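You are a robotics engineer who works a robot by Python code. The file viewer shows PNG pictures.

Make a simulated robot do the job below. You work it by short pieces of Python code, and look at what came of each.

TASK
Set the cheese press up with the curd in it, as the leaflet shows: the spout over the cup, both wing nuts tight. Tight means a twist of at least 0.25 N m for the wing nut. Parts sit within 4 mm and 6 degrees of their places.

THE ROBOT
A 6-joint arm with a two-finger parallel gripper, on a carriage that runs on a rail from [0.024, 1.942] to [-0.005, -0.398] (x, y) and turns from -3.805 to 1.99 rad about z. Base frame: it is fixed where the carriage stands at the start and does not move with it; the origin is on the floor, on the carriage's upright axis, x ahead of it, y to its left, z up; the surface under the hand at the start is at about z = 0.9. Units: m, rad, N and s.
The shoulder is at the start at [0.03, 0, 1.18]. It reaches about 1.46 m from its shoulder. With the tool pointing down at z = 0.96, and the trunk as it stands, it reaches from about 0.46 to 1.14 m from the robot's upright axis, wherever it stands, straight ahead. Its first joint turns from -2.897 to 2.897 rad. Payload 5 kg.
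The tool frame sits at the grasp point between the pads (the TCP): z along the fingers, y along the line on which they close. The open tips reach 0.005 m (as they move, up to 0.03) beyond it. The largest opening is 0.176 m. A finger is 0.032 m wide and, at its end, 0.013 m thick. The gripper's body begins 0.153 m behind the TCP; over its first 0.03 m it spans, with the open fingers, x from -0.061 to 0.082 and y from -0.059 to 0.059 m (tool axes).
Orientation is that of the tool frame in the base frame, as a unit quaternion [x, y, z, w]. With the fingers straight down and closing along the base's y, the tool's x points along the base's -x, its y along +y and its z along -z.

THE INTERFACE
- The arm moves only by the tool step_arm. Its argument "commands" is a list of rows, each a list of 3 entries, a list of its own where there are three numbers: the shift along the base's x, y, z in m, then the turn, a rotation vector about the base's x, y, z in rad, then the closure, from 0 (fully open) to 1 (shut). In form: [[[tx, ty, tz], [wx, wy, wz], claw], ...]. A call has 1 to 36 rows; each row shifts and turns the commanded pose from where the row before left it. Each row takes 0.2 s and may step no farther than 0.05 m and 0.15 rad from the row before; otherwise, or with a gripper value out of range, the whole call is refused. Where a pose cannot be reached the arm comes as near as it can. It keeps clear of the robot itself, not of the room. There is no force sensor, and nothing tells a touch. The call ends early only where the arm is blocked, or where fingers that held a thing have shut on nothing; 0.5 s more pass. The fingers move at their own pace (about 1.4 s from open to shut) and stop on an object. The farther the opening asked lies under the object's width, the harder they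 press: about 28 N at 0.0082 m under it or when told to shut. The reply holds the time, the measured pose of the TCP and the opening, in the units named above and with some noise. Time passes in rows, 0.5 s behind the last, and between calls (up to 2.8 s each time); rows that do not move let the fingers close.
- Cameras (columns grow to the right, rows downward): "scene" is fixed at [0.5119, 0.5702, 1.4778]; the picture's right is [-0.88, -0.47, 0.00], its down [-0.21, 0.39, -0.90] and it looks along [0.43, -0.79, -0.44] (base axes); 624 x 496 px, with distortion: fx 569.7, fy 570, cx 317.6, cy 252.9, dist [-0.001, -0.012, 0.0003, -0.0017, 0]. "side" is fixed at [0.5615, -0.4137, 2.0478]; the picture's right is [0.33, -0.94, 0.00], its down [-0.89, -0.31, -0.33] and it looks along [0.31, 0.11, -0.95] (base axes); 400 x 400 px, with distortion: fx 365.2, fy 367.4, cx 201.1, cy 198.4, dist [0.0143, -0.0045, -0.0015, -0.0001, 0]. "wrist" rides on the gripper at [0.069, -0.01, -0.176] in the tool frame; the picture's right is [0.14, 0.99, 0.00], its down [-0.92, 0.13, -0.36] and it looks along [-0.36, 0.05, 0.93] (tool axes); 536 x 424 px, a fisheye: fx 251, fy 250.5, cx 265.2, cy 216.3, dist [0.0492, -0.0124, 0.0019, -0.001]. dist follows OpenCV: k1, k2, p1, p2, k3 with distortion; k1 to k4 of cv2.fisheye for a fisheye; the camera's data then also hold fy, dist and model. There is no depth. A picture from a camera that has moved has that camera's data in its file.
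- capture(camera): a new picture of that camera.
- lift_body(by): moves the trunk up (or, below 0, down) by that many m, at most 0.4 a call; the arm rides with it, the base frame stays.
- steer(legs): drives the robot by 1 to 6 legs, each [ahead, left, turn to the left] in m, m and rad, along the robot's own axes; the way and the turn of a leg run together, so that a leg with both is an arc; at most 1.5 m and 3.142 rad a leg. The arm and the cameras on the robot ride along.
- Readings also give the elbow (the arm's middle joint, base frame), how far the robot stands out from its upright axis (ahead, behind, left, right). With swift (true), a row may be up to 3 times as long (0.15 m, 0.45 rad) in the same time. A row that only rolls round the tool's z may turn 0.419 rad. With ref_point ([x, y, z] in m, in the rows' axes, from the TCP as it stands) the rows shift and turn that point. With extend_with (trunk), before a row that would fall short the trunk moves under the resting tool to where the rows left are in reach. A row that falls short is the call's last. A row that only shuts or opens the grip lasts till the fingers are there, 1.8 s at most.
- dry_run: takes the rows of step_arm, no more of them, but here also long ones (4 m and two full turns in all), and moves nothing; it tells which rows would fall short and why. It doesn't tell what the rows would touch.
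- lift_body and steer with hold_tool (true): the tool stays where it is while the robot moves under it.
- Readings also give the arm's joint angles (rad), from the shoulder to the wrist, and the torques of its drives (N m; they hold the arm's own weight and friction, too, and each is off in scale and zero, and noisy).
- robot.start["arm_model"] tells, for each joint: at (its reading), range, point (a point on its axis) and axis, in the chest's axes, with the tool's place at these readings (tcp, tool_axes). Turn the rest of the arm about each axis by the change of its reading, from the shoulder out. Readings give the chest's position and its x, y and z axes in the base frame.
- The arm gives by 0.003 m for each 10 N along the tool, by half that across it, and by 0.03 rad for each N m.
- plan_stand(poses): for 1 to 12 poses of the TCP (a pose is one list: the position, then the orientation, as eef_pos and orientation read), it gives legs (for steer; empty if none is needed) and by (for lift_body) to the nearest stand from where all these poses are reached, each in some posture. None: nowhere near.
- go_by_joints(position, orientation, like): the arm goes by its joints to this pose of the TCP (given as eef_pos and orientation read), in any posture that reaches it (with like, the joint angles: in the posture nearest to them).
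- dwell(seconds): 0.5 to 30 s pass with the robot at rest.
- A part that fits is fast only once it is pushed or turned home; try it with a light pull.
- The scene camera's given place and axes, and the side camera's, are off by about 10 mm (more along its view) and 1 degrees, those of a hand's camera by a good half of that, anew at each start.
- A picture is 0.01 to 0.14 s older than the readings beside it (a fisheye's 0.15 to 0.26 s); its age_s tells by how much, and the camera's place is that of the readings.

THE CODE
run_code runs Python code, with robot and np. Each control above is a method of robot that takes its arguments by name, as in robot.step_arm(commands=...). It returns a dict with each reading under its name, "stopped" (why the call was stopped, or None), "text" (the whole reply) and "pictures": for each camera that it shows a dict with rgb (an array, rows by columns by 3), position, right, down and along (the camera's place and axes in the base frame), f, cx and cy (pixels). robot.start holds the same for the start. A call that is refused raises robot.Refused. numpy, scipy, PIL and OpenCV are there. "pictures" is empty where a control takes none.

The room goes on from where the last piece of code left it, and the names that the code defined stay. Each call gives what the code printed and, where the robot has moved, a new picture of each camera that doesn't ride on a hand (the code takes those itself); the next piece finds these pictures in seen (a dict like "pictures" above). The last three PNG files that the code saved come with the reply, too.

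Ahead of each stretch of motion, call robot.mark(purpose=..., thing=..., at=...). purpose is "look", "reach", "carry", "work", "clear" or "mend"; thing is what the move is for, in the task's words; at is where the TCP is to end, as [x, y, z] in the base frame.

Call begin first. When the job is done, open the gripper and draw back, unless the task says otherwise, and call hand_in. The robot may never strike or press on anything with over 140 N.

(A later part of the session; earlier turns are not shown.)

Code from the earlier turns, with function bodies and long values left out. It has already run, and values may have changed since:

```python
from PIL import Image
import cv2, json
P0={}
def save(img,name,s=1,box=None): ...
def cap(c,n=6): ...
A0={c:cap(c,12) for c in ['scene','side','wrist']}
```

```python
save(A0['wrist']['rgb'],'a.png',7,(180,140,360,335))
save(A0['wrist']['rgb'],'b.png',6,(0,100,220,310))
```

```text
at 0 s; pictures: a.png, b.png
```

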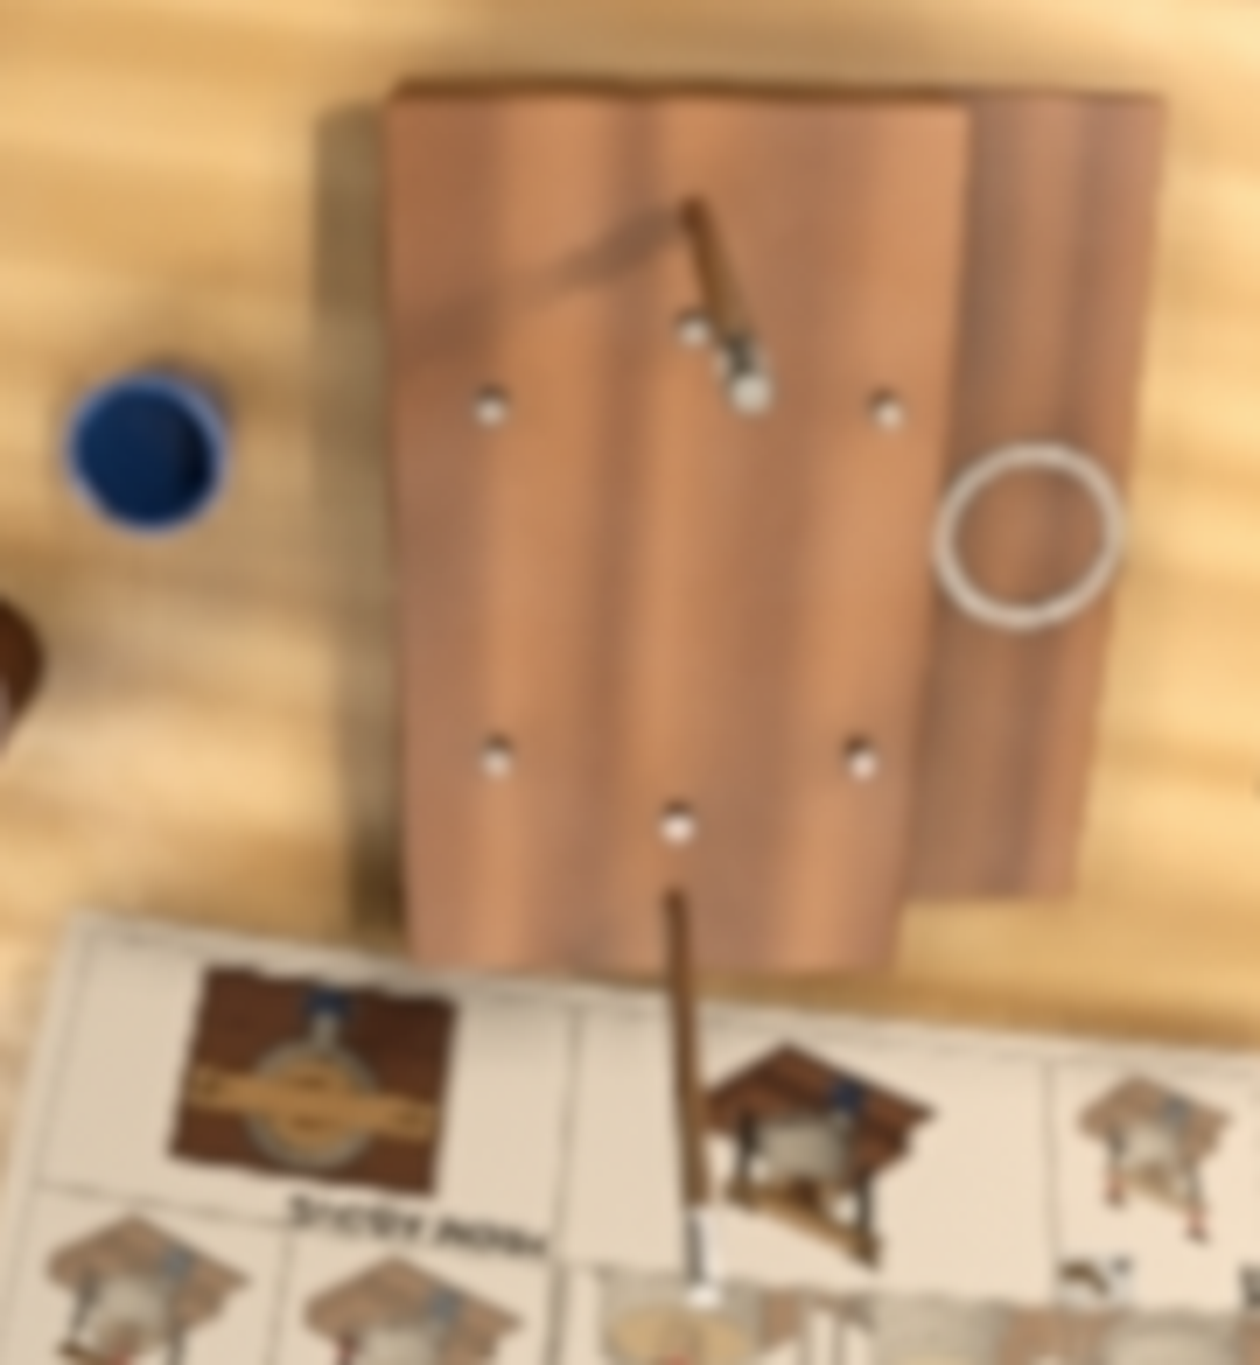

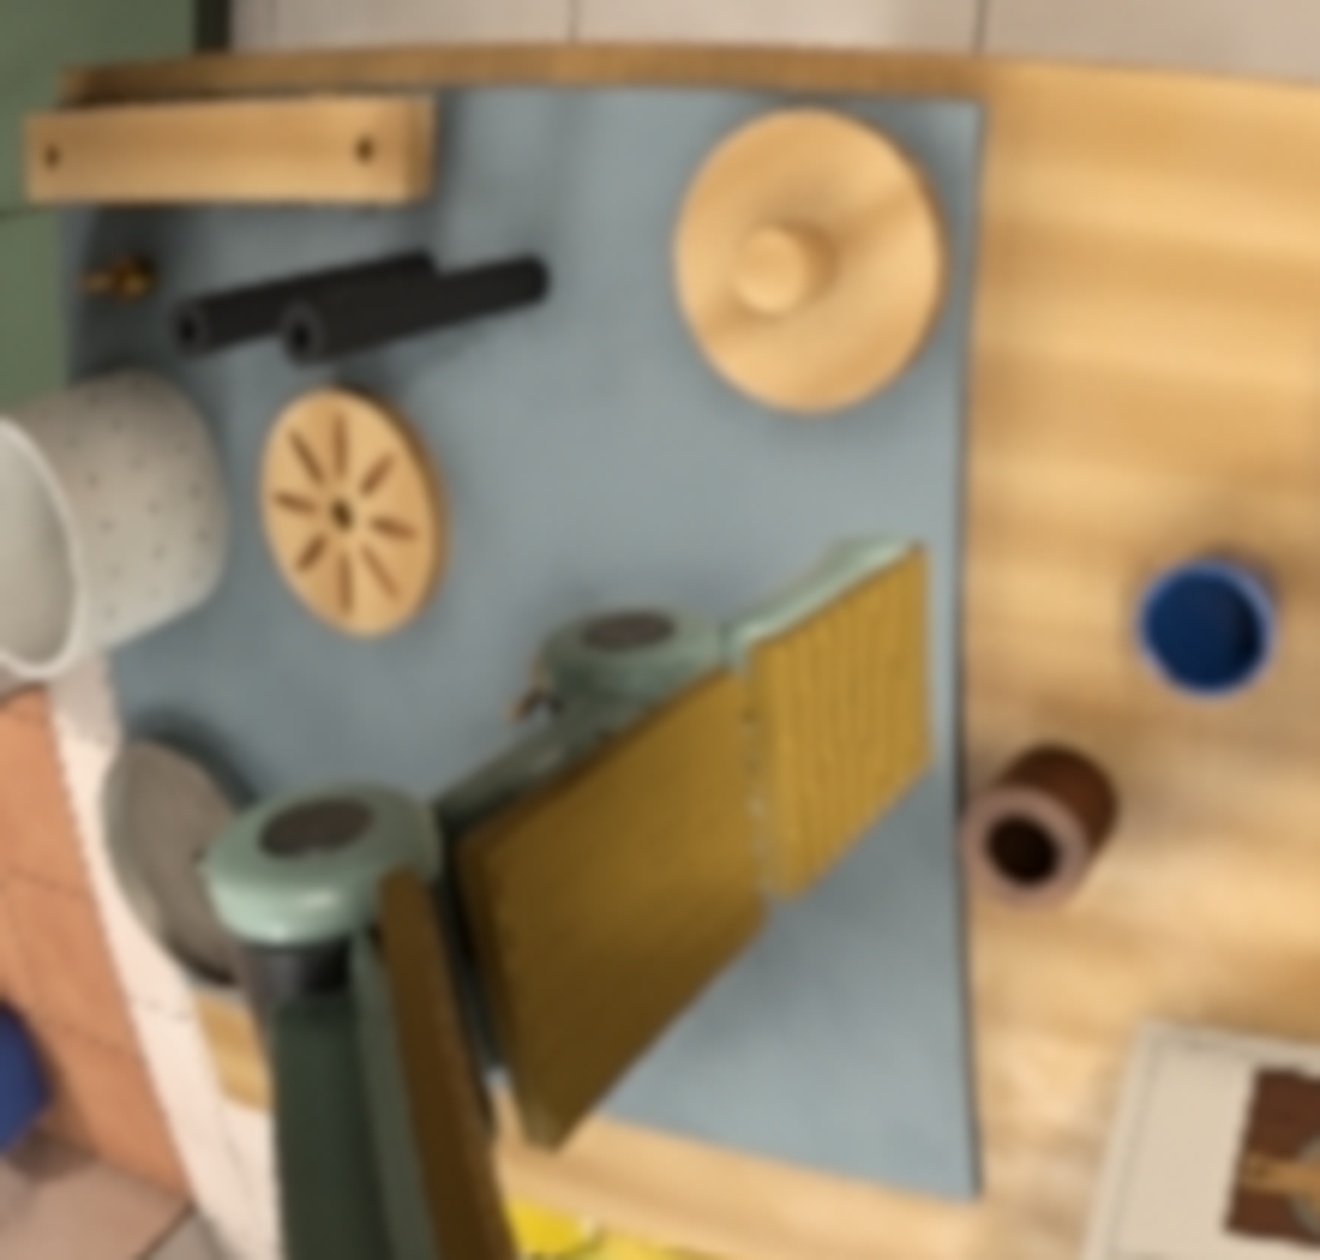

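```python
from scipy.spatial.transform import Rotation as Ro
from scipy.optimize import least_squares
np.set_printoptions(precision=4,suppress=True,linewidth=160)
def camR(p):
    M=np.array([p['right'],p['down'],p['along']]).T
    u,s,vt=np.linalg.svd(M); return u@vt
CORR={'scene':np.zeros(6),'side':np.zeros(6),'wrist':np.zeros(6)}
def kind(p): return 'wrist' if p['model']=='fisheye' else ('scene' if p['f']>500 else 'side')
def pose(p,corr=None,own=None):
    c=(corr or CORR)[kind(p)]
    if '_R' not in p: p['_R']=camR(p)
    R=p['_R']; t=np.array(p['position'])+R@c[:3]; R=R@Ro.from_rotvec(c[3:]).as_matrix()
    o=own if own is not None else p.get('own')
    if o is not None:
        t=t+o[:3]; R=Ro.from_rotvec(o[3:]).as_matrix()@R
    return R,t
def projRt(p,R,t,X):
    Y=(np.atleast_2d(X)-t)@R; d=p['dist']
    if p['model']=='fisheye':
        r=np.hypot(Y[:,0],Y[:,1])+1e-12; th=np.arctan2(r,Y[:,2])
        td=th*(1+d[0]*th**2+d[1]*th**4+d[2]*th**6+d[3]*th**8)
        x=Y[:,0]/r*td; y=Y[:,1]/r*td
    else:
        a=Y[:,0]/Y[:,2]; b=Y[:,1]/Y[:,2]; r2=a*a+b*b; k=1+d[0]*r2+d[1]*r2**2+d[4]*r2**3
        x=a*k+2*d[2]*a*b+d[3]*(r2+2*a*a); y=b*k+d[2]*(r2+2*b*b)+2*d[3]*a*b
    return np.c_[p['f']*x+p['cx'],p['fy']*y+p['cy']]
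def proj(p,X):
    R,t=pose(p); return projRt(p,R,t,X)
def ray(p,uv):
    K=np.array([[p['f'],0,p['cx']],[0,p['fy'],p['cy']],[0,0,1]]); d=np.array(p['dist'],float)
    if p['model']=='fisheye':
        x=(uv[0]-p['cx'])/p['f']; y=(uv[1]-p['cy'])/p['fy']; td=np.hypot(x,y)+1e-12; th=td
        for i in range(30): th=td/(1+d[0]*th**2+d[1]*th**4+d[2]*th**6+d[3]*th**8)
        v=np.array([x/td*np.sin(th),y/td*np.sin(th),np.cos(th)])
    else:
        q=cv2.undistortPoints(np.array([[uv]],float),K,d)[0,0]; v=np.r_[q,1]; v/=np.linalg.norm(v)
    R,t=pose(p); return t,R@v
def onz(p,uv,z):
    t,v=ray(p,uv); return t+v*(z-t[2])/v[2]
def tri(obs):
    A=np.zeros((3,3)); b=np.zeros(3)
    for p,uv in obs:
        t,v=ray(p,uv); M=np.eye(3)-np.outer(v,v); A+=M; b+=M@t
    return np.linalg.solve(A,b)
V={'sc':A0['scene'],'si':A0['side'],'w0':A0['wrist']}
OBS=[]
def add(view,s,box,d,sig=0.5):
    for k,(X,Y) in d.items(): OBS.append((view,k,np.array([X/s+box[0]-.5,Y/s+box[1]-.5]),sig))
add('sc',6,(130,250),dict(Nt=(1114,170),Nb=(1114,724),Ft=(357,42),Fb=(413,563),pF=(508,556),pFL=(481,680),pFR=(667,472),pNR=(1005,545),pN=(1005,669),pNL=(847,768),ring=(571,1007),cNR=(1311,582),cNL=(1127,925),cFL=(186,690),cFR=(475,402),lNL=(1028,1247),lFL=(49,972),cup=(1060,431),block=(915,249)))
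add('sc',5.5,(250,170),dict(knob=(787,667),s1=(887,313),s2=(937,263),h1=(1042,502),h2=(1184,321),drain=(733,425),traypin=(489,236),mould=(854,155),curd=(288,372),n1=(516,495),n2=(1040,354),mat1=(876,880)))
add('si',7,(170,125),dict(block=(156,328),knob=(195,764),s1=(489,779),s2=(620,827),h1=(565,980),h2=(1019,1143),drain=(728,712),traypin=(1138,452),mould=(1089,768),curd=(604,315),n1=(545,537),n2=(964,1000),mat1=(50,857),mat2=(362,42)))
add('si',8,(60,105),dict(Nt=(343,624),Nb=(442,768),Ft=(495,122),Fb=(573,320),pF=(549,374),pFR=(655,439),pN=(456,691),ring=(288,528),cup=(852,686),cNR=(614,868),cNL=(263,800),cFR=(765,294),lNL=(135,800)))
add('w0',7,(180,140),dict(Nt=(751,394),Nb=(692,210),Ft=(704,1293),Fb=(675,897),pN=(692,331),pNR=(490,409),pNL=(887,413),pFR=(496,761),pFL=(862,764),pF=(677,827),ring=(1029,536),cup=(147,455),cNR=(388,101),cNL=(969,108),cFL=(893,972),cFR=(413,968),lNL=(1166,100),lFL=(1073,895)))
add('w0',6,(0,100),dict(knob=(772,269),s1=(301,336),s2=(188,329),h1=(364,149),h2=(52,156),drain=(342,514),block=(1023,849),mat1=(980,102),mat2=(975,1198)))
PTS={}; KNOWN={}
CONS=[lambda P:(P['Nt']-P['Nb'])[:2]/3e-4,lambda P:(P['Ft']-P['Fb'])[:2]/3e-4]
def samez(names,s=3e-4):
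    return lambda P:(np.array([P[n][2] for n in names])-np.mean([P[n][2] for n in names]))/s
CONS+=[samez(['Nt','Ft']),samez(['Nb','Fb','cNR','cNL','cFL','cFR']),samez(['pN','pF','pNR','pNL','pFR','pFL']),samez(['s1','s2']),samez(['h1','h2']),samez(['n1','n2']),samez(['mat1','mat2']),samez(['lNL','lFL'])]
def BA(verbose=True):
    names=sorted({k for v,k,_,_ in OBS if k not in KNOWN and sum(o[1]==k for o in OBS)>1})
    for n in names:
        if n not in PTS: PTS[n]=tri([(V[v],uv) for v,k,uv,_ in OBS if k==n])
    views=sorted({o[0] for o in OBS}); wv=[v for v in views if kind(V[v])=='wrist']
    byv={v:[o for o in OBS if o[0]==v and (o[1] in names or o[1] in KNOWN)] for v in views}
    def un(x):
        C={'scene':x[:6],'side':x[6:12],'wrist':x[12:18]}
        O={v:x[18+6*i:24+6*i] for i,v in enumerate(wv)}; o=18+6*len(wv)
        P={n:x[o+3*i:o+3*i+3] for i,n in enumerate(names)}; P.update(KNOWN); return C,O,P
    def f(x,det=False):
        C,O,P=un(x); r=[]; D=[]
        for v in views:
            if not byv[v]: continue
            R,t=pose(V[v],C,O.get(v,np.zeros(6)))
            e=projRt(V[v],R,t,np.array([P[o[1]] for o in byv[v]]))-np.array([o[2] for o in byv[v]])
            r.append((e/np.array([o[3] for o in byv[v]])[:,None]).ravel())
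            if det: D+=[(v,o[1],ee) for o,ee in zip(byv[v],e)]
        if det: return D
        for k,s in(('scene',1),('side',1),('wrist',.55)): r.append(C[k]/(s*np.array([.007,.007,.012,.012,.012,.012])))
        for v in wv: r.append(O[v]/np.array([.0005]*3+[.0015]*3))
        for c in CONS: r.append(np.ravel(c(P)))
        for c in CONS2: r.append(np.ravel(c(C,O,P)))
        return np.concatenate(r)
    x0=np.r_[CORR['scene'],CORR['side'],CORR['wrist'],np.zeros(6*len(wv)),np.concatenate([PTS[n] for n in names])]
    s=least_squares(f,x0,x_scale=.01,loss='soft_l1',f_scale=2)
    C,O,P=un(s.x); CORR.update(C); PTS.update(P)
    for v in wv: V[v]['own']=O[v]
    cov=np.linalg.inv(s.jac.T@s.jac); sd=np.sqrt(np.diag(cov)); _,_,SD=un(sd)
    D=f(s.x,True)
    print('rms',np.sqrt(np.mean([e@e/2 for _,_,e in D])),[(v,k,e.round(1)) for v,k,e in D if np.hypot(*e)>1.0])
    print(CORR); print('sd',sd[:18])
    if verbose:
        for n in names: print(n,PTS[n],SD[n])
CONS2=[]
BA()
```

```text
rms 0.16838109667037196 []
{'scene': array([-0.002 , -0.0003, -0.0046,  0.0035,  0.0111,  0.0038]), 'side': array([ 0.0028, -0.0101,  0.006 , -0.0012,  0.0039,  0.0064]), 'wrist': array([-0.0003, -0.0033, -0.0019, -0.0029,  0.0052, -0.0022])}
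sd [0.0048 0.0052 0.0081 0.0033 0.0047 0.003  0.0056 0.0058 0.0091 0.0045 0.0048 0.0049 0.0034 0.0036 0.005  0.0032 0.0036 0.0048]
Fb [ 1.0334 -0.0095  0.9457] [0.0055 0.0041 0.0074]
Ft [ 1.0334 -0.0094  1.1033] [0.0055 0.0041 0.0061]
Nb [ 0.8351 -0.0361  0.9457] [0.0042 0.0037 0.0074]
Nt [ 0.8351 -0.036   1.1034] [0.0042 0.0037 0.0061]
block [ 1.0107 -0.2324  0.9359] [0.0056 0.0047 0.0077]
cFL [1.051  0.0603 0.9457] [0.0057 0.0044 0.0074]
cFR [ 1.0693 -0.0825  0.9457] [0.0059 0.0043 0.0074]
cNL [0.7985 0.0273 0.9456] [0.0041 0.0039 0.0074]
cNR [ 0.8178 -0.1148  0.9457] [0.0043 0.0039 0.0074]
cup [ 0.9254 -0.1728  0.9272] [0.0049 0.0042 0.0077]
curd [ 1.0769 -0.4294  0.9557] [0.0066 0.0063 0.0078]
drain [ 0.9251 -0.5371  0.9204] [0.0057 0.0071 0.0082]
h1 [ 0.7835 -0.5006  0.9341] [0.005  0.0065 0.008 ]
h2 [ 0.7803 -0.701   0.9341] [0.0056 0.0087 0.008 ]
knob [ 0.8191 -0.3179  0.9441] [0.0046 0.0049 0.0076]
lFL [1.0423 0.1249 0.907 ] [0.0057 0.0047 0.0078]
lNL [0.7898 0.0907 0.9069] [0.0041 0.0042 0.0078]
mat1 [ 0.7658 -0.2665  0.9042] [0.0044 0.0046 0.0079]
mat2 [ 1.2039 -0.2737  0.9042] [0.0076 0.0054 0.008 ]
mould [ 0.9285 -0.6792  0.9921] [0.0062 0.0085 0.0078]
n1 [ 0.9773 -0.4354  0.9205] [0.0058 0.0062 0.0082]
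n2 [ 0.8336 -0.6681  0.9205] [0.0057 0.0084 0.0082]
pF [ 1.004  -0.0136  0.9556] [0.0053 0.0041 0.0073]
pFL [0.9775 0.0332 0.9557] [0.0051 0.0041 0.0073]
pFR [ 0.99   -0.0661  0.9556] [0.0052 0.0041 0.0073]
pN [ 0.8637 -0.0322  0.9556] [0.0044 0.0039 0.0073]
pNL [0.8779 0.0199 0.9556] [0.0045 0.0039 0.0073]
pNR [ 0.8906 -0.0795  0.9556] [0.0046 0.0039 0.0073]
ring [0.9205 0.0789 0.9106] [0.0048 0.0043 0.0078]
s1 [ 0.8328 -0.4411  1.0264] [0.0049 0.0058 0.007 ]
s2 [ 0.832  -0.4963  1.0264] [0.005  0.0064 0.007 ]
traypin [ 1.11   -0.6867  0.9164] [0.0077 0.0091 0.0087]
at 0 s; pictures: none, as the robot has not moved
```

```python
from scipy.ndimage import map_coordinates
from PIL import ImageDraw
def circ(c,z,r,n=72,a0=0,a1=360):
    a=np.radians(np.linspace(a0,a1,n)); return np.c_[c[0]+r*np.cos(a),c[1]+r*np.sin(a),np.full(n,z)]
def over(p,name,s,box,curves=(),pts=(),gam=1):
    im=Image.fromarray((255*(np.clip(p['rgb'],0,255)/255.)**gam).astype(np.uint8)).crop(box); im=im.resize((int(im.width*s),int(im.height*s)),Image.BICUBIC)
    d=ImageDraw.Draw(im)
    for cv in curves:
        uv=(proj(p,cv)+.5-np.array(box[:2]))*s
        for u,v in uv: d.ellipse([u-1,v-1,u+1,v+1],fill=(255,0,0))
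    for X in pts:
        u,v=(proj(p,X)[0]+.5-np.array(box[:2]))*s; d.line([u-6,v,u+6,v],fill=(0,255,0)); d.line([u,v-6,u,v+6],fill=(0,255,0))
    if name: im.save(name)
    return im
def edges(p,X,Xn,w=2.0):
    # nearest strong edge along the image normal; X points, Xn tangent-neighbour points
    uv=proj(p,X); tg=proj(p,Xn)-uv; tg/=np.linalg.norm(tg,axis=1)[:,None]; nn=np.c_[tg[:,1],-tg[:,0]]
    ss=np.arange(-w-.5,w+.501,.1); q=uv[:,None,:]+ss[None,:,None]*nn[:,None,:]
    if '_sp' not in p:
        from scipy.ndimage import spline_filter
        p['_sp']=[spline_filter(np.asarray(p['rgb'][:,:,c],float),3) for c in range(3)]
    I=np.stack([map_coordinates(p['_sp'][c],[q[...,1],q[...,0]],order=3,prefilter=False) for c in range(3)],-1)
    g=np.linalg.norm(I[:,10:]-I[:,:-10],axis=2); s2=ss[5:-5]; k=g.argmax(1)
    ok=(k>0)&(k<len(s2)-1)&(g.max(1)>6)
    return uv+s2[k][:,None]*nn,nn,ok,g.max(1)
def fitc(items,x0,free,w=2.0,it=4,quiet=False):
    # items: (picture, fn(x)->(c,z,r), a0,a1)
    x=dict(x0)
    for _ in range(it):
        E=[]
        for p,fn,a0,a1 in items:
            c,z,r=fn(x); n=max(8,int((a1-a0)/5)); e=edges(p,circ(c,z,r,n,a0,a1),circ(c,z,r,n,a0+.5,a1+.5),w); E.append((n,)+e)
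        def f(v,det=False):
            y=dict(x); y.update(zip(free,v)); R=[]
            for (p,fn,a0,a1),(n,q,nn,ok,g) in zip(items,E):
                c,z,r=fn(y); R.append((((proj(p,circ(c,z,r,n,a0,a1))-q)*nn).sum(1))[ok])
            return R if det else np.concatenate(R)
        s=least_squares(f,[x[k] for k in free],x_scale=.001,loss='cauchy',f_scale=.3); x.update(zip(free,s.x)); w=max(1.2,w*.75)
    if not quiet: print({k:round(float(v),4) for k,v in x.items()},[(len(r),round(float(np.median(abs(r))),2)) for r in f(s.x,True) if len(r)])
    return x
sc,si,w0=V['sc'],V['si'],V['w0']
top=lambda x:((x['x'],x['y']),x['z'],x['r'])
bot=lambda x:((x['x'],x['y']),x['zb'],x['r'])
def facing(p,c,h=70):
    a=np.degrees(np.arctan2(p['position'][1]-c[1],p['position'][0]-c[0])); return (a-h,a+h)
M={}
for n,k,z,r,zb in[('curd','curd',.9557,.046,.904),('drain','drain',.9204,.05,.906),('mould','mould',.992,.055,.904),('foll','knob',.918,.05,.904),('block','block',.936,.0235,.898),('tray','traypin',.922,.065,.904),('cup','cup',.927,.024,.898)]:
    c=PTS[k]; print(n,end=' ')
    its=[(sc,top,0,360),(si,top,0,360)]+([(sc,bot,*facing(sc,c))] if n!='cup' else [])
    M[n]=fitc(its,dict(x=c[0],y=c[1],z=z,r=r,zb=zb),['x','y','z','r']+(['zb'] if n!='cup' else []))
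cv=[circ(*f(m),40) for m in M.values() for f in(top,bot)]
over(sc,'a.png',6,(255,180,485,345),cv); over(si,'b.png',7,(150,140,350,300),cv)
```

```text
curd {'x': 1.077, 'y': -0.4293, 'z': 0.9556, 'r': 0.0448, 'zb': 0.9075} [(62, 0.1), (72, 0.1), (28, 0.2)]
drain {'x': 0.925, 'y': -0.5374, 'z': 0.9194, 'r': 0.0488, 'zb': 0.9076} [(69, 0.1), (72, 0.1), (28, 0.1)]
mould {'x': 0.9297, 'y': -0.6814, 'z': 0.9925, 'r': 0.0523, 'zb': 0.9049} [(72, 0.29), (69, 0.2), (13, 0.3)]
foll {'x': 0.8188, 'y': -0.3184, 'z': 0.9221, 'r': 0.0486, 'zb': 0.9007} [(72, 0.09), (72, 0.1), (19, 0.54)]
block {'x': 1.0107, 'y': -0.2325, 'z': 0.9353, 'r': 0.0239, 'zb': 0.8961} [(70, 0.1), (69, 0.1), (28, 0.1)]
tray {'x': 1.1091, 'y': -0.6861, 'z': 0.9248, 'r': 0.0645, 'zb': 0.9068} [(68, 0.21), (65, 0.18), (22, 0.15)]
cup {'x': 0.9256, 'y': -0.1725, 'z': 0.9279, 'r': 0.0203, 'zb': 0.898} [(57, 0.21), (72, 0.1)]
at 0 s; pictures: a.png, b.png
```

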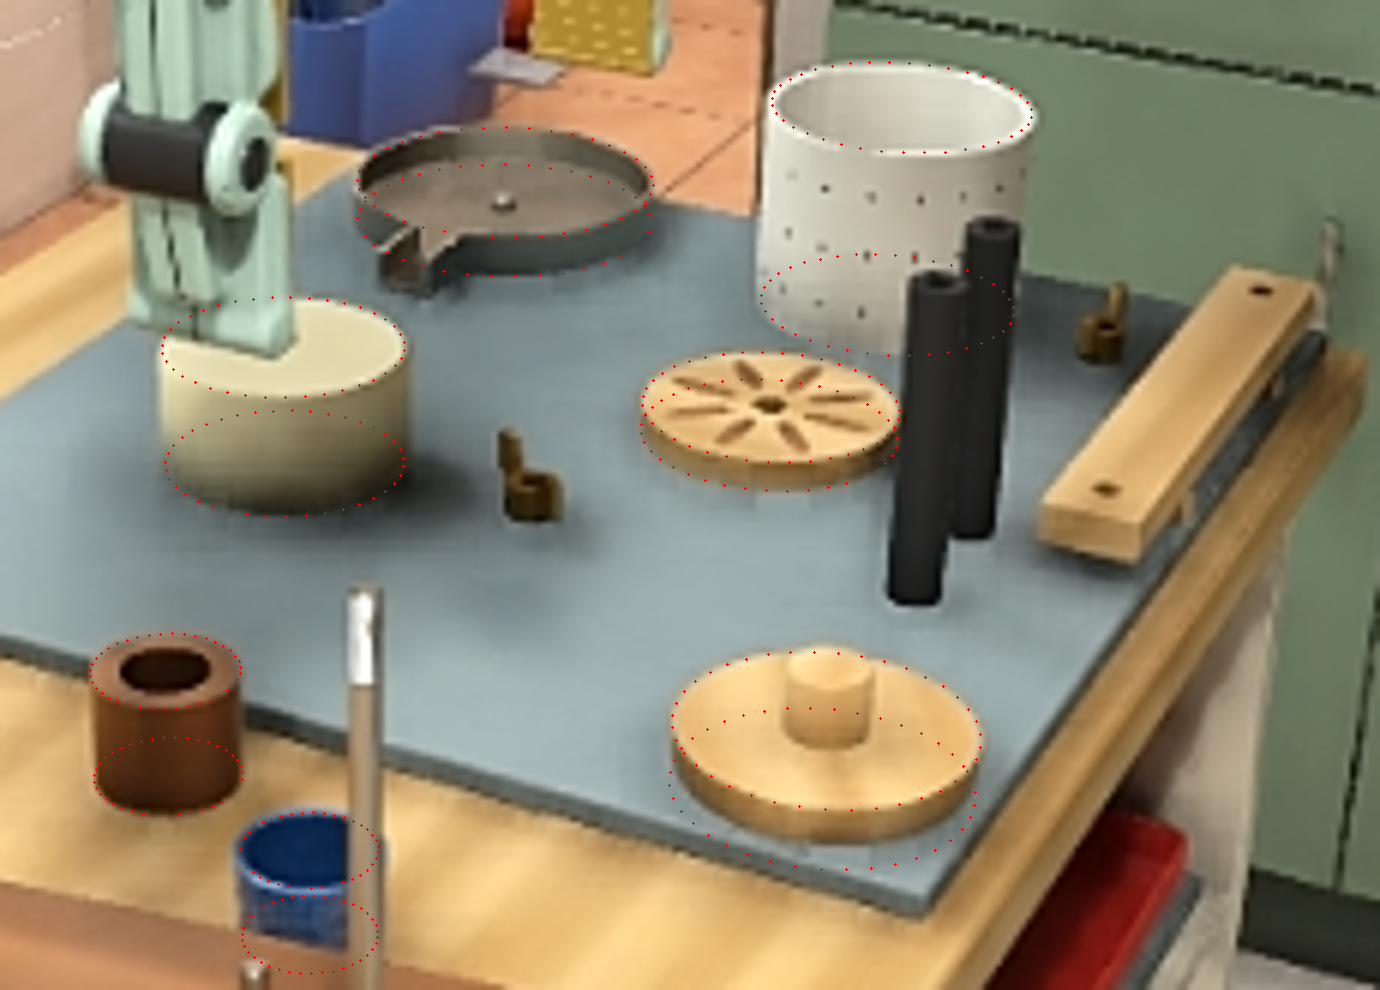

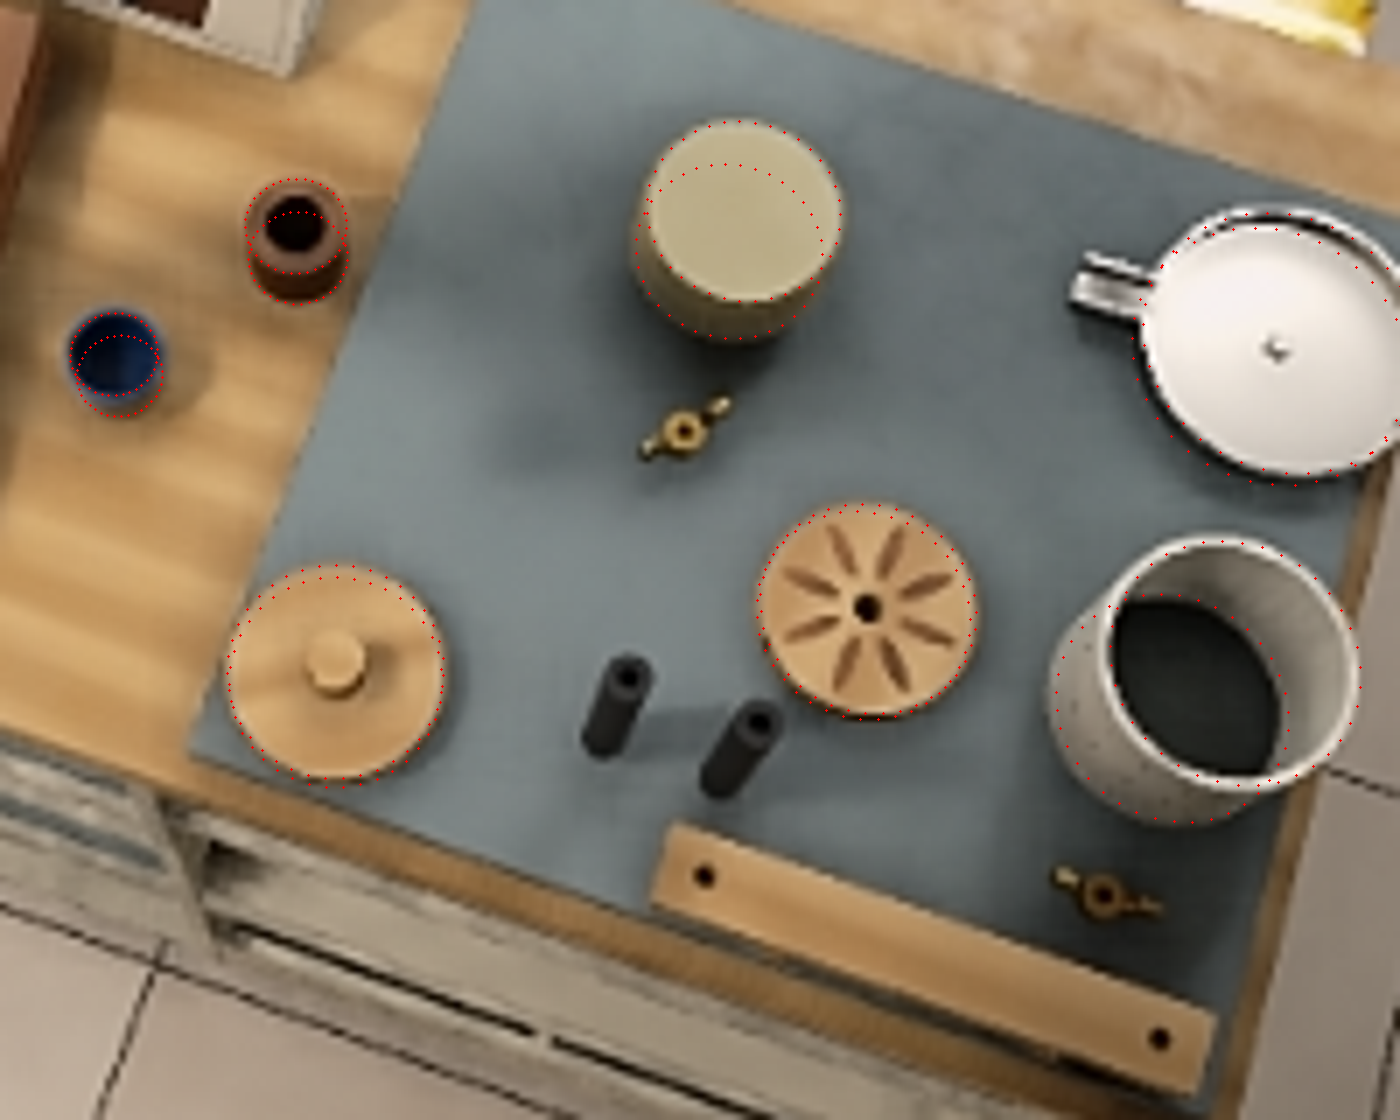

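```python
R0=Ro.from_quat([0,1,0,0])
def Ry(psi,lean=0): return Ro.from_euler('z',psi,degrees=True)*R0*Ro.from_euler('y',lean,degrees=True)
for i in range(3):
    p=robot.capture(camera='wrist')['pictures']['wrist']; print(p['position'],p['along'],p['right'])
def P7(p,R): return list(map(float,np.r_[p,R.as_quat()]))
print(robot.plan_stand(poses=[P7([1.109,-.686,.93],Ry(-67.5))])['text'])
print(robot.plan_stand(poses=[P7([1.109,-.686,.93],Ry(-67.5,-8))])['text'])
print(robot.plan_stand(poses=[P7([1.109,-.686,.93],Ry(-67.5,-8)),P7([1.033,-.009,1.25],Ry(0))])['text'])
print(Ry(-67.5,-8).as_matrix())
for uv in[(928,401),(948,358),(1000,420),(1014,380)]:
    print(onz(si,(uv[0]/7+169.5,uv[1]/7+124.5),.922))
save(sc['rgb'],'a.png',5,(240,0,420,250))
save(sc['rgb'],'b.png',14,(300,190,380,240))
```

```text
[ 0.7613 -0.0718  1.3767] [ 0.3588  0.0496 -0.9321] [-0.1369  0.9906 -0.    ]
[ 0.7613 -0.0718  1.3767] [ 0.3588  0.0496 -0.9321] [-0.1369  0.9906 -0.    ]
[ 0.7613 -0.0718  1.3767] [ 0.3588  0.0496 -0.9321] [-0.1369  0.9906 -0.    ]
legs: None
by: None
legs: None
by: None
legs: None
by: None
[[-0.379   0.9239  0.0533]
 [ 0.9149  0.3827 -0.1286]
 [-0.1392  0.     -0.9903]]
[ 1.1002 -0.5865  0.922 ]
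[ 1.1244 -0.5902  0.922 ]
[ 1.1018 -0.6207  0.922 ]
[ 1.1236 -0.6223  0.922 ]
at 0 s; pictures: scene, side, a.png, b.png
```

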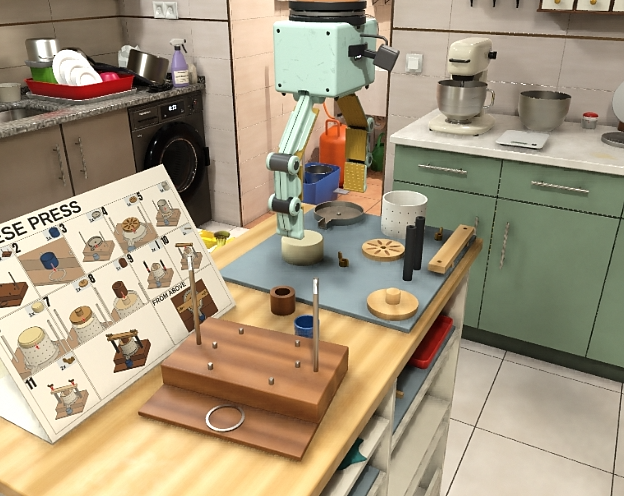

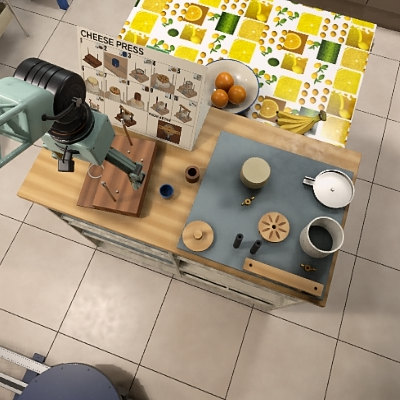

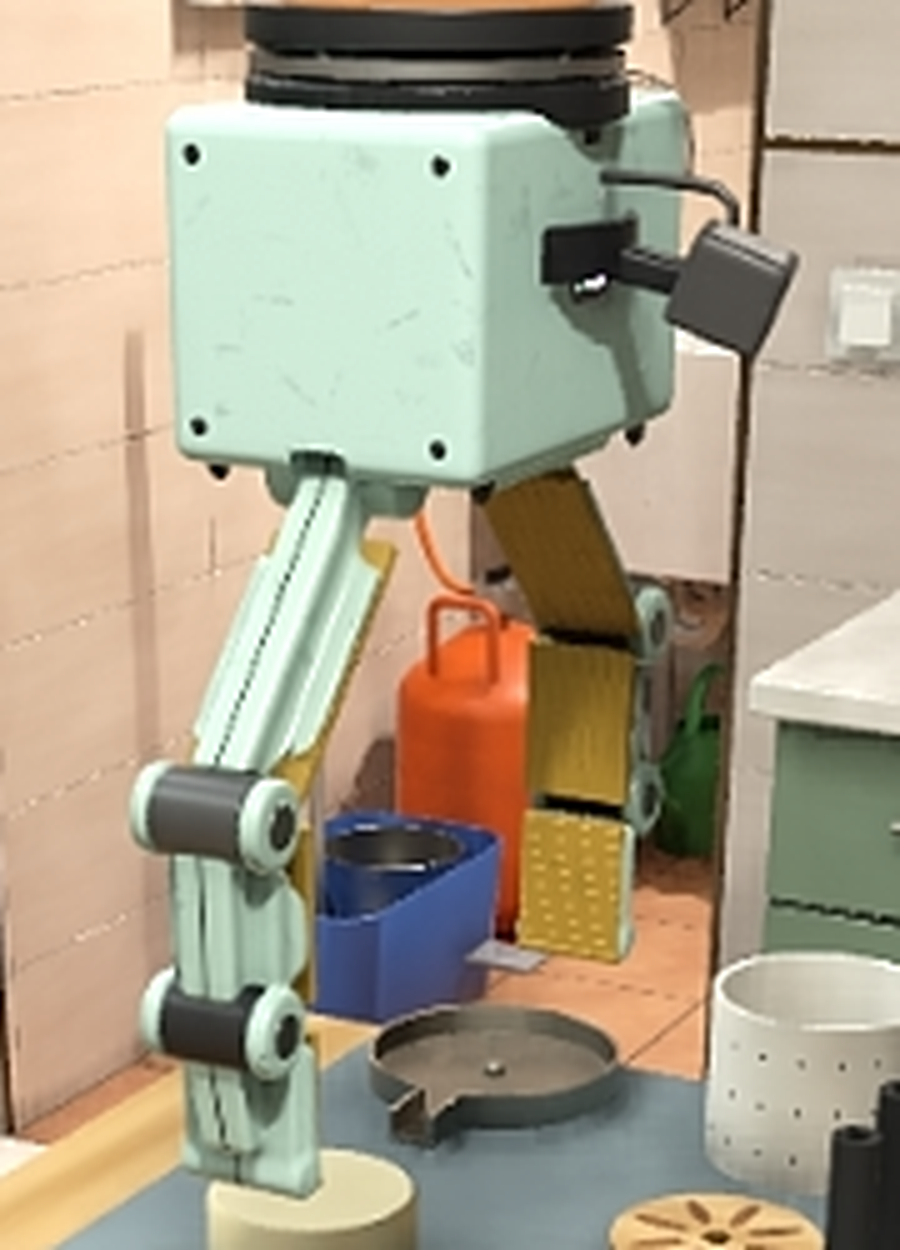

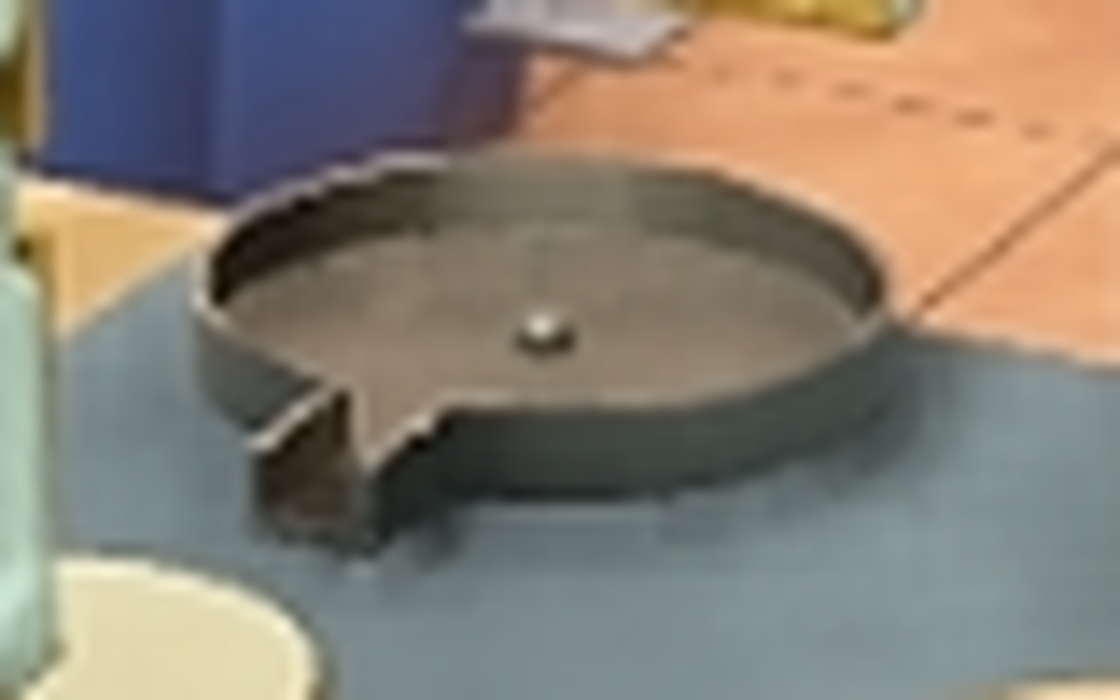

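```python
for x in [1.10,1.12,1.13,1.14,1.15]:
    print(x,robot.dry_run(commands=[[[x-.8309,.0616,.93-1.2],[0,0,0],0]])['text'])
for x,y in [(1.0,-.5),(1.0,-.686),(1.05,-.686),(1.07,-.686),(1.09,-.686),(1.109,-.6),(1.109,-.5),(1.109,-.4)]:
    print(x,y,robot.plan_stand(poses=[P7([x,y,.93],Ry(-67.5))])['text'].replace('\n',' '))
for psi,l in [(-67.5,-12),(-67.5,-16),(-26,-5),(-26,-8),(-26,-12)]:
    print(psi,l,robot.plan_stand(poses=[P7([1.109,-.686,.93],Ry(psi,l))])['text'].replace('\n',' '))
```

```text
1.1 every row is in reach
1.12 every row is in reach
1.13 every row is in reach
1.14 every row is in reach
1.15 every row is in reach
1.0 -0.5 legs: [[-0.0038, -0.3092, 0.0]] by: 0.0
1.0 -0.686 legs: [[-0.0048, -0.3941, 0.0]] by: 0.0
1.05 -0.686 legs: [[-0.0048, -0.3941, 0.0]] by: 0.1
1.07 -0.686 legs: None by: None
1.09 -0.686 legs: None by: None
1.109 -0.6 legs: None by: None
1.109 -0.5 legs: None by: None
1.109 -0.4 legs: None by: None
-67.5 -12 legs: None by: None
-67.5 -16 legs: None by: None
-26 -5 legs: None by: None
-26 -8 legs: None by: None
-26 -12 legs: [[-0.0048, -0.3941, 0.0]] by: 0.0
at 0 s; pictures: scene, side
```

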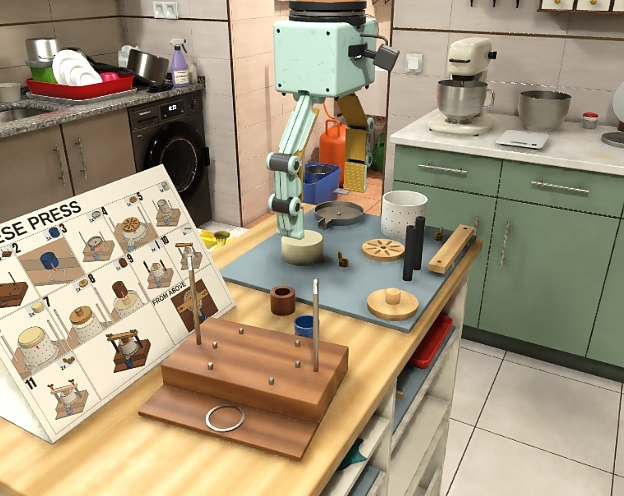

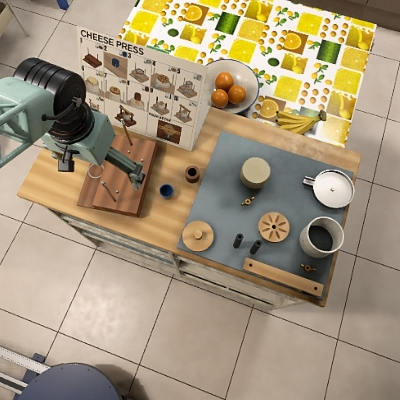

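```python
CUR=dict(p=np.array([0.8306,-0.0614,1.2005]),R=Ry(0),w=0.176)
LOG=[]
def claw(w): return float(np.clip(1-w/0.176,0,1))
def rows_for(wps,v=0.04,om=0.13,blend=0.04,ease=True):
    # wps: list of (pos,R or None,width or None)
    P=[CUR['p']];Rs=[CUR['R']];W=[CUR['w']]
    for p,R,w in wps:
        P.append(P[-1] if p is None else np.array(p,float)); Rs.append(Rs[-1] if R is None else R); W.append(W[-1] if w is None else w)
    T=[0]
    for i in range(1,len(P)):
        T.append(T[-1]+max(np.linalg.norm(P[i]-P[i-1])/v,(Rs[i]*Rs[i-1].inv()).magnitude()/om,abs(W[i]-W[i-1])/.03,1e-3))
    T=np.array(T); P=np.array(P)
    def pos(t): return np.array([np.interp(t,T,P[:,k]) for k in range(3)])
    def posb(t):
        for i in range(1,len(P)-1):
            h=min(blend/v,(T[i]-T[i-1])*.45,(T[i+1]-T[i])*.45)
            if abs(t-T[i])<h:
                u=(t-T[i]+h)/(2*h); return (1-u)**2*pos(T[i]-h)+2*u*(1-u)*P[i]+u*u*pos(T[i]+h)
        return pos(t)
    def rot(t):
        i=min(max(np.searchsorted(T,t),1),len(T)-1); u=(t-T[i-1])/(T[i]-T[i-1])
        return Ro.from_rotvec((Rs[i]*Rs[i-1].inv()).as_rotvec()*u)*Rs[i-1]
    n=int(np.ceil(T[-1]+(1.0 if ease and T[-1]>1 else 0))); wt=np.ones(n)
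    if ease and n>2: wt[0]=wt[-1]=.5
    ts=np.cumsum(wt)/wt.sum()*T[-1]
    rows=[];st=[];p0=CUR['p'];r0=CUR['R']
    for t in ts:
        p=posb(t);r=rot(t);w=float(np.interp(t,T,W))
        rows.append([(p-p0).tolist(),(r*r0.inv()).as_rotvec().tolist(),claw(w)]); st.append((p,r,w)); p0=p;r0=r
    return rows,st
def report(r):
    global LAST; LAST=r
    e=np.array(r['eef_pos'])-CUR['p']; er=(Ro.from_quat(r['orientation'])*CUR['R'].inv()).as_rotvec()
    LOG.append((dict(CUR),{k:v for k,v in r.items() if k not in('pictures','text')}))
    print('t',r['clock'],'pos',r['eef_pos'],'err mm',(e*1e3).round(1),'mrad',(er*1e3).round(0),'w',r['grip_width'],'stop',r['stopped'],'\n   q',r['joint angles'],'tau',r['joint torques'])
def run(rows,st):
    for i in range(0,len(rows),36):
        r=robot.step_arm(commands=rows[i:i+36]); p,R,w=st[min(i+35,len(st)-1)]; CUR.update(p=p,R=R,w=w)
        if r['stopped']: report(r); print(r['text']); raise RuntimeError('stopped')
    report(r); return r
def go(*wps,check=True,**k):
    rows,st=rows_for(wps,**k)
    if check:
        t=robot.dry_run(commands=rows[:36])['text']
        if 'every row is in reach' not in t: raise RuntimeError(t)
    return run(rows,st)
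def grip(w):
    return run([[[0,0,0],[0,0,0],claw(w)]],[(CUR['p'],CUR['R'],w)])
def mark(pu,th,at): robot.mark(purpose=pu,thing=th,at=[float(a) for a in at])
def snap(n,cams=('wrist','scene','side'),k=3):
    for c in cams:
        p=cap(c,k); p['cmd']=dict(CUR); p['meas']=(np.array(LAST['eef_pos']),Ro.from_quat(LAST['orientation']),LAST['grip_width']); V[{'wrist':'w','scene':'sc','side':'si'}[c]+str(n)]=p
print(np.abs(P0['wrist']['rgb']-A0['wrist']['rgb']).mean())
for k in('w0','sc','si'): V[k]['cmd']=dict(CUR); V[k]['meas']=(np.array(robot.start['eef_pos']),Ro.from_quat(robot.start['orientation']),.176)
AX=7.64
mark('reach','cup',[.9256,-.1725,.94])
go(([.9256,-.1725,1.15],Ry(AX-90),.08),([.9256,-.1725,1.04],None,None))
snap(1)
save(V['w1']['rgb'],'a.png',2.6)
save(V['sc1']['rgb'],'b.png',5,(220,80,400,350))
```

```text
0.8564779776432304
t 3.5 pos [0.9263, -0.1742, 1.0383] err mm [ 0.7 -1.7 -1.7] mrad [ 2. -1. -2.] w 0.0795 stop None 
   q [0.192, 0.803, 0.0, 1.363, 0.002, 0.976, 1.246] tau [-1.77, -62.27, 2.24, -29.2, 0.2, -0.77, 0.34]
at 4 s; pictures: scene, side, a.png, b.png
```

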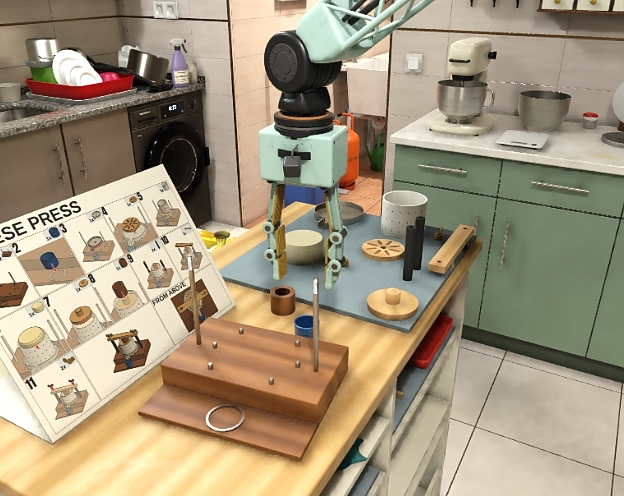

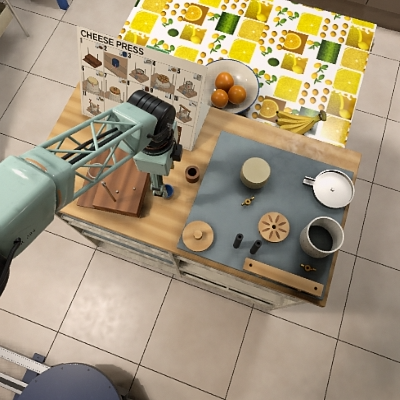

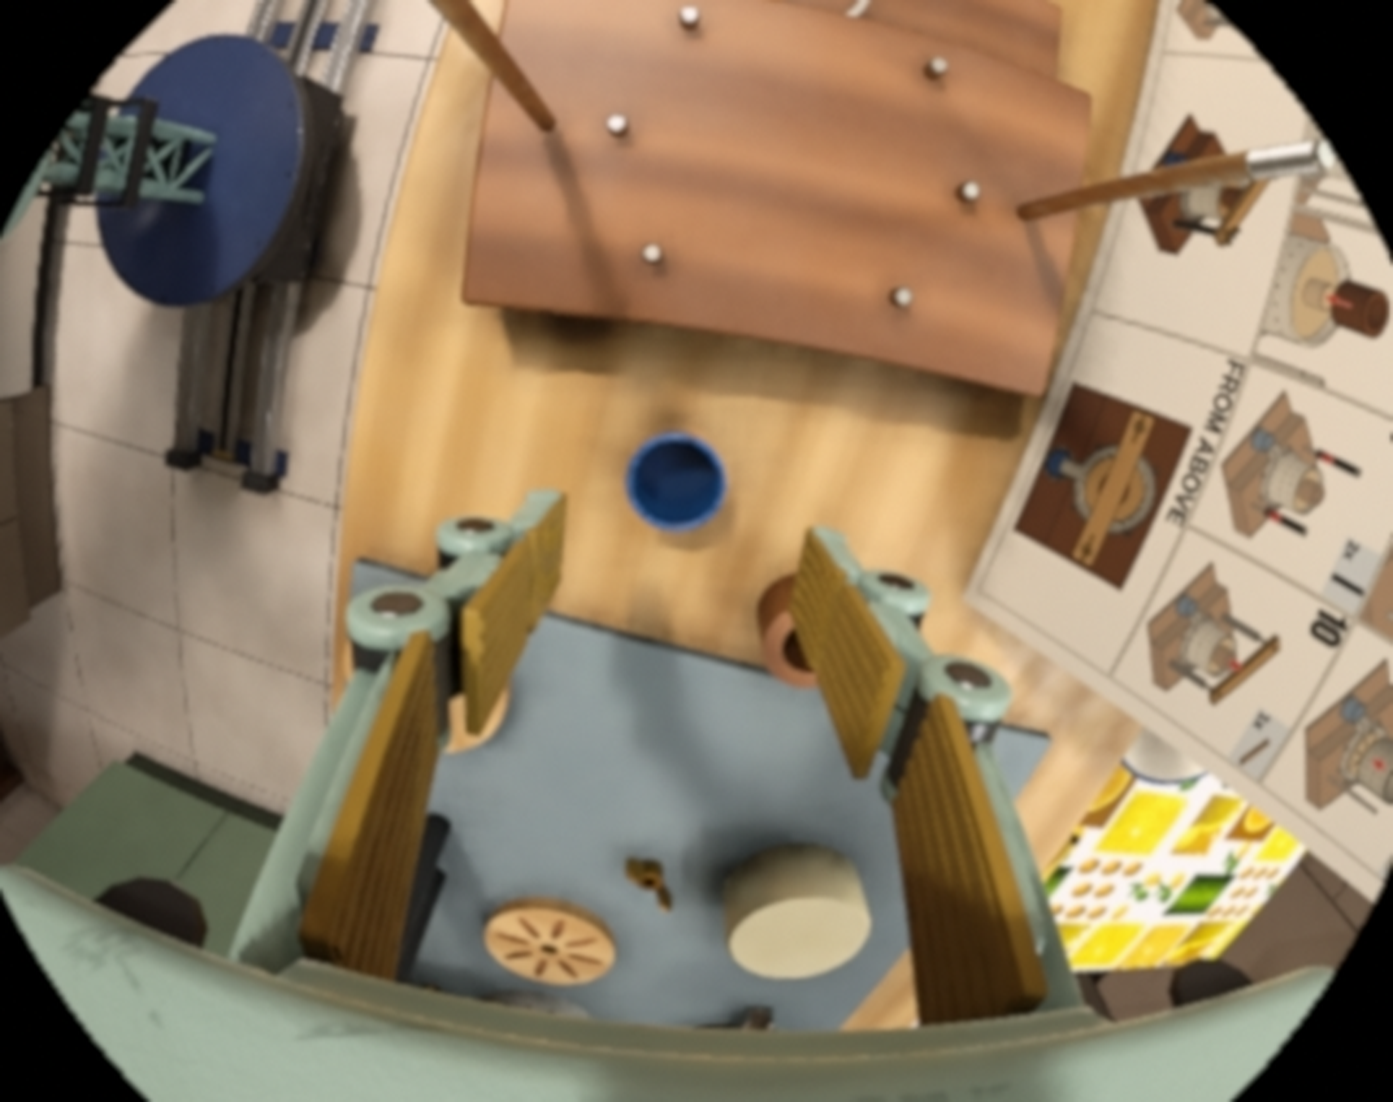

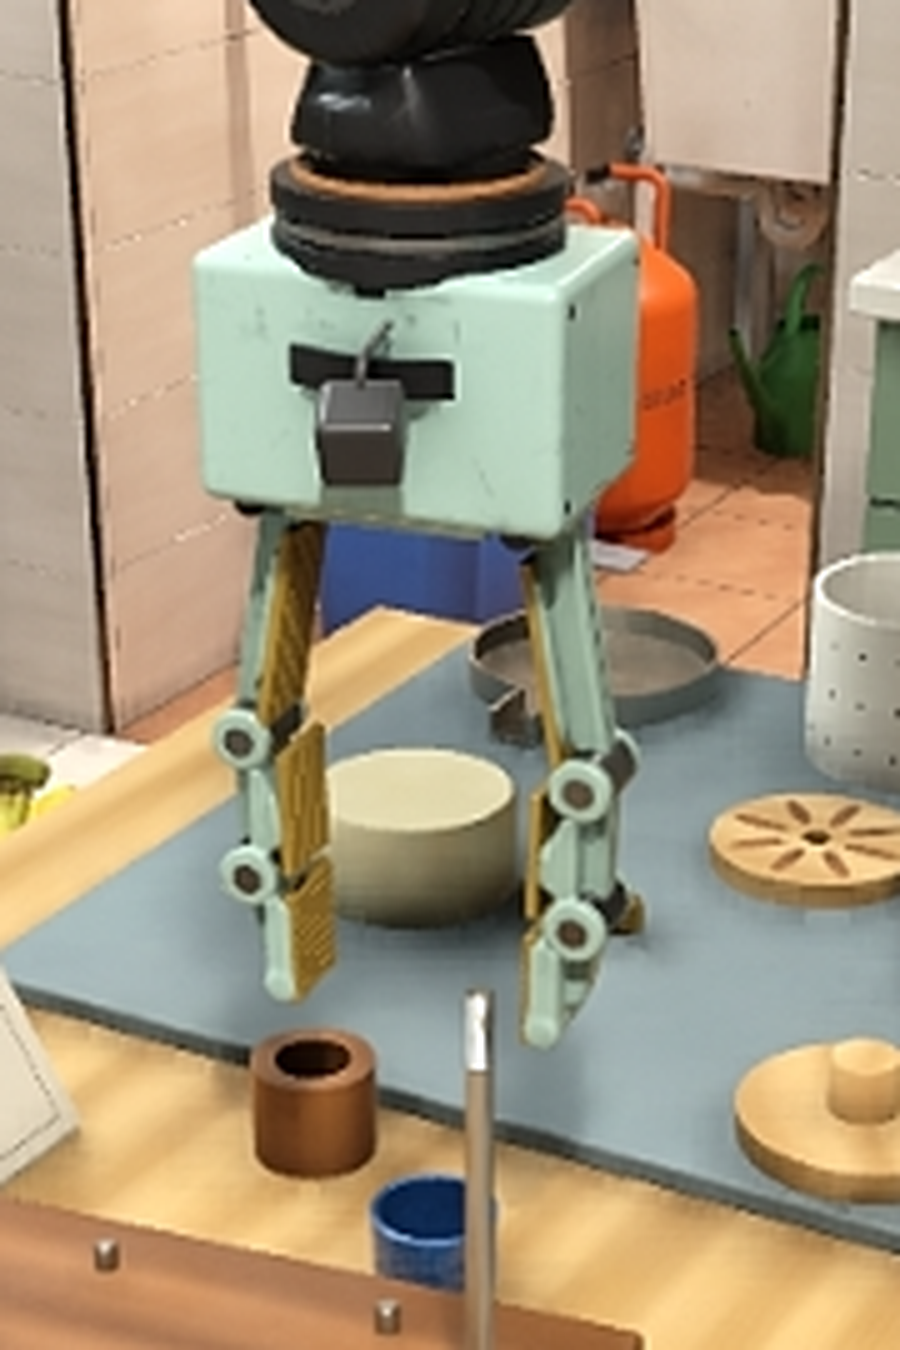

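```python
def tiles(p,names,name,h=12,s=10,cols=5,P=None,gam=1):
    P=P or PTS; ims=[];boxes={}
    for n in names:
        uv=proj(p,P[n])[0]; H,W=p['rgb'].shape[:2]
        if not(2<uv[0]<W-2 and 2<uv[1]<H-2): continue
        b=(int(round(uv[0]))-h,int(round(uv[1]))-h); im=over(p,None,s,(b[0],b[1],b[0]+2*h,b[1]+2*h),pts=[P[n]],gam=gam); ImageDraw.Draw(im).text((3,3),n,fill=(255,255,0)); 
        i=len(ims); boxes[n]=(b,(i%cols)*2*h*s,(i//cols)*2*h*s,s); ims.append(im)
    S=Image.new('RGB',(cols*2*h*s,((len(ims)-1)//cols+1)*2*h*s))
    for im,(b,x,y,_) in zip(ims,boxes.values()): S.paste(im,(x,y))
    S.save(name); p['boxes']=boxes
def addt(view,d,sig=.4):
    for k,(X,Y) in d.items():
        b,x,y,s=V[view]['boxes'][k]; add(view,s,b,{k:(X-x,Y-y)},sig)
tiles(V['w1'],['pN','pF','pNR','pFR','pNL','pFL','Nb','Fb','Ft','cNR','cFR','cFL','drain','n1','mat1','mat2'],'a.png')
save(V['w1']['rgb'],'b.png',5,(120,160,400,300))
save(V['w0']['rgb'],'c.png',3.2,(20,180,490,330))
```

```text
at 4 s; pictures: a.png, b.png, c.png
```

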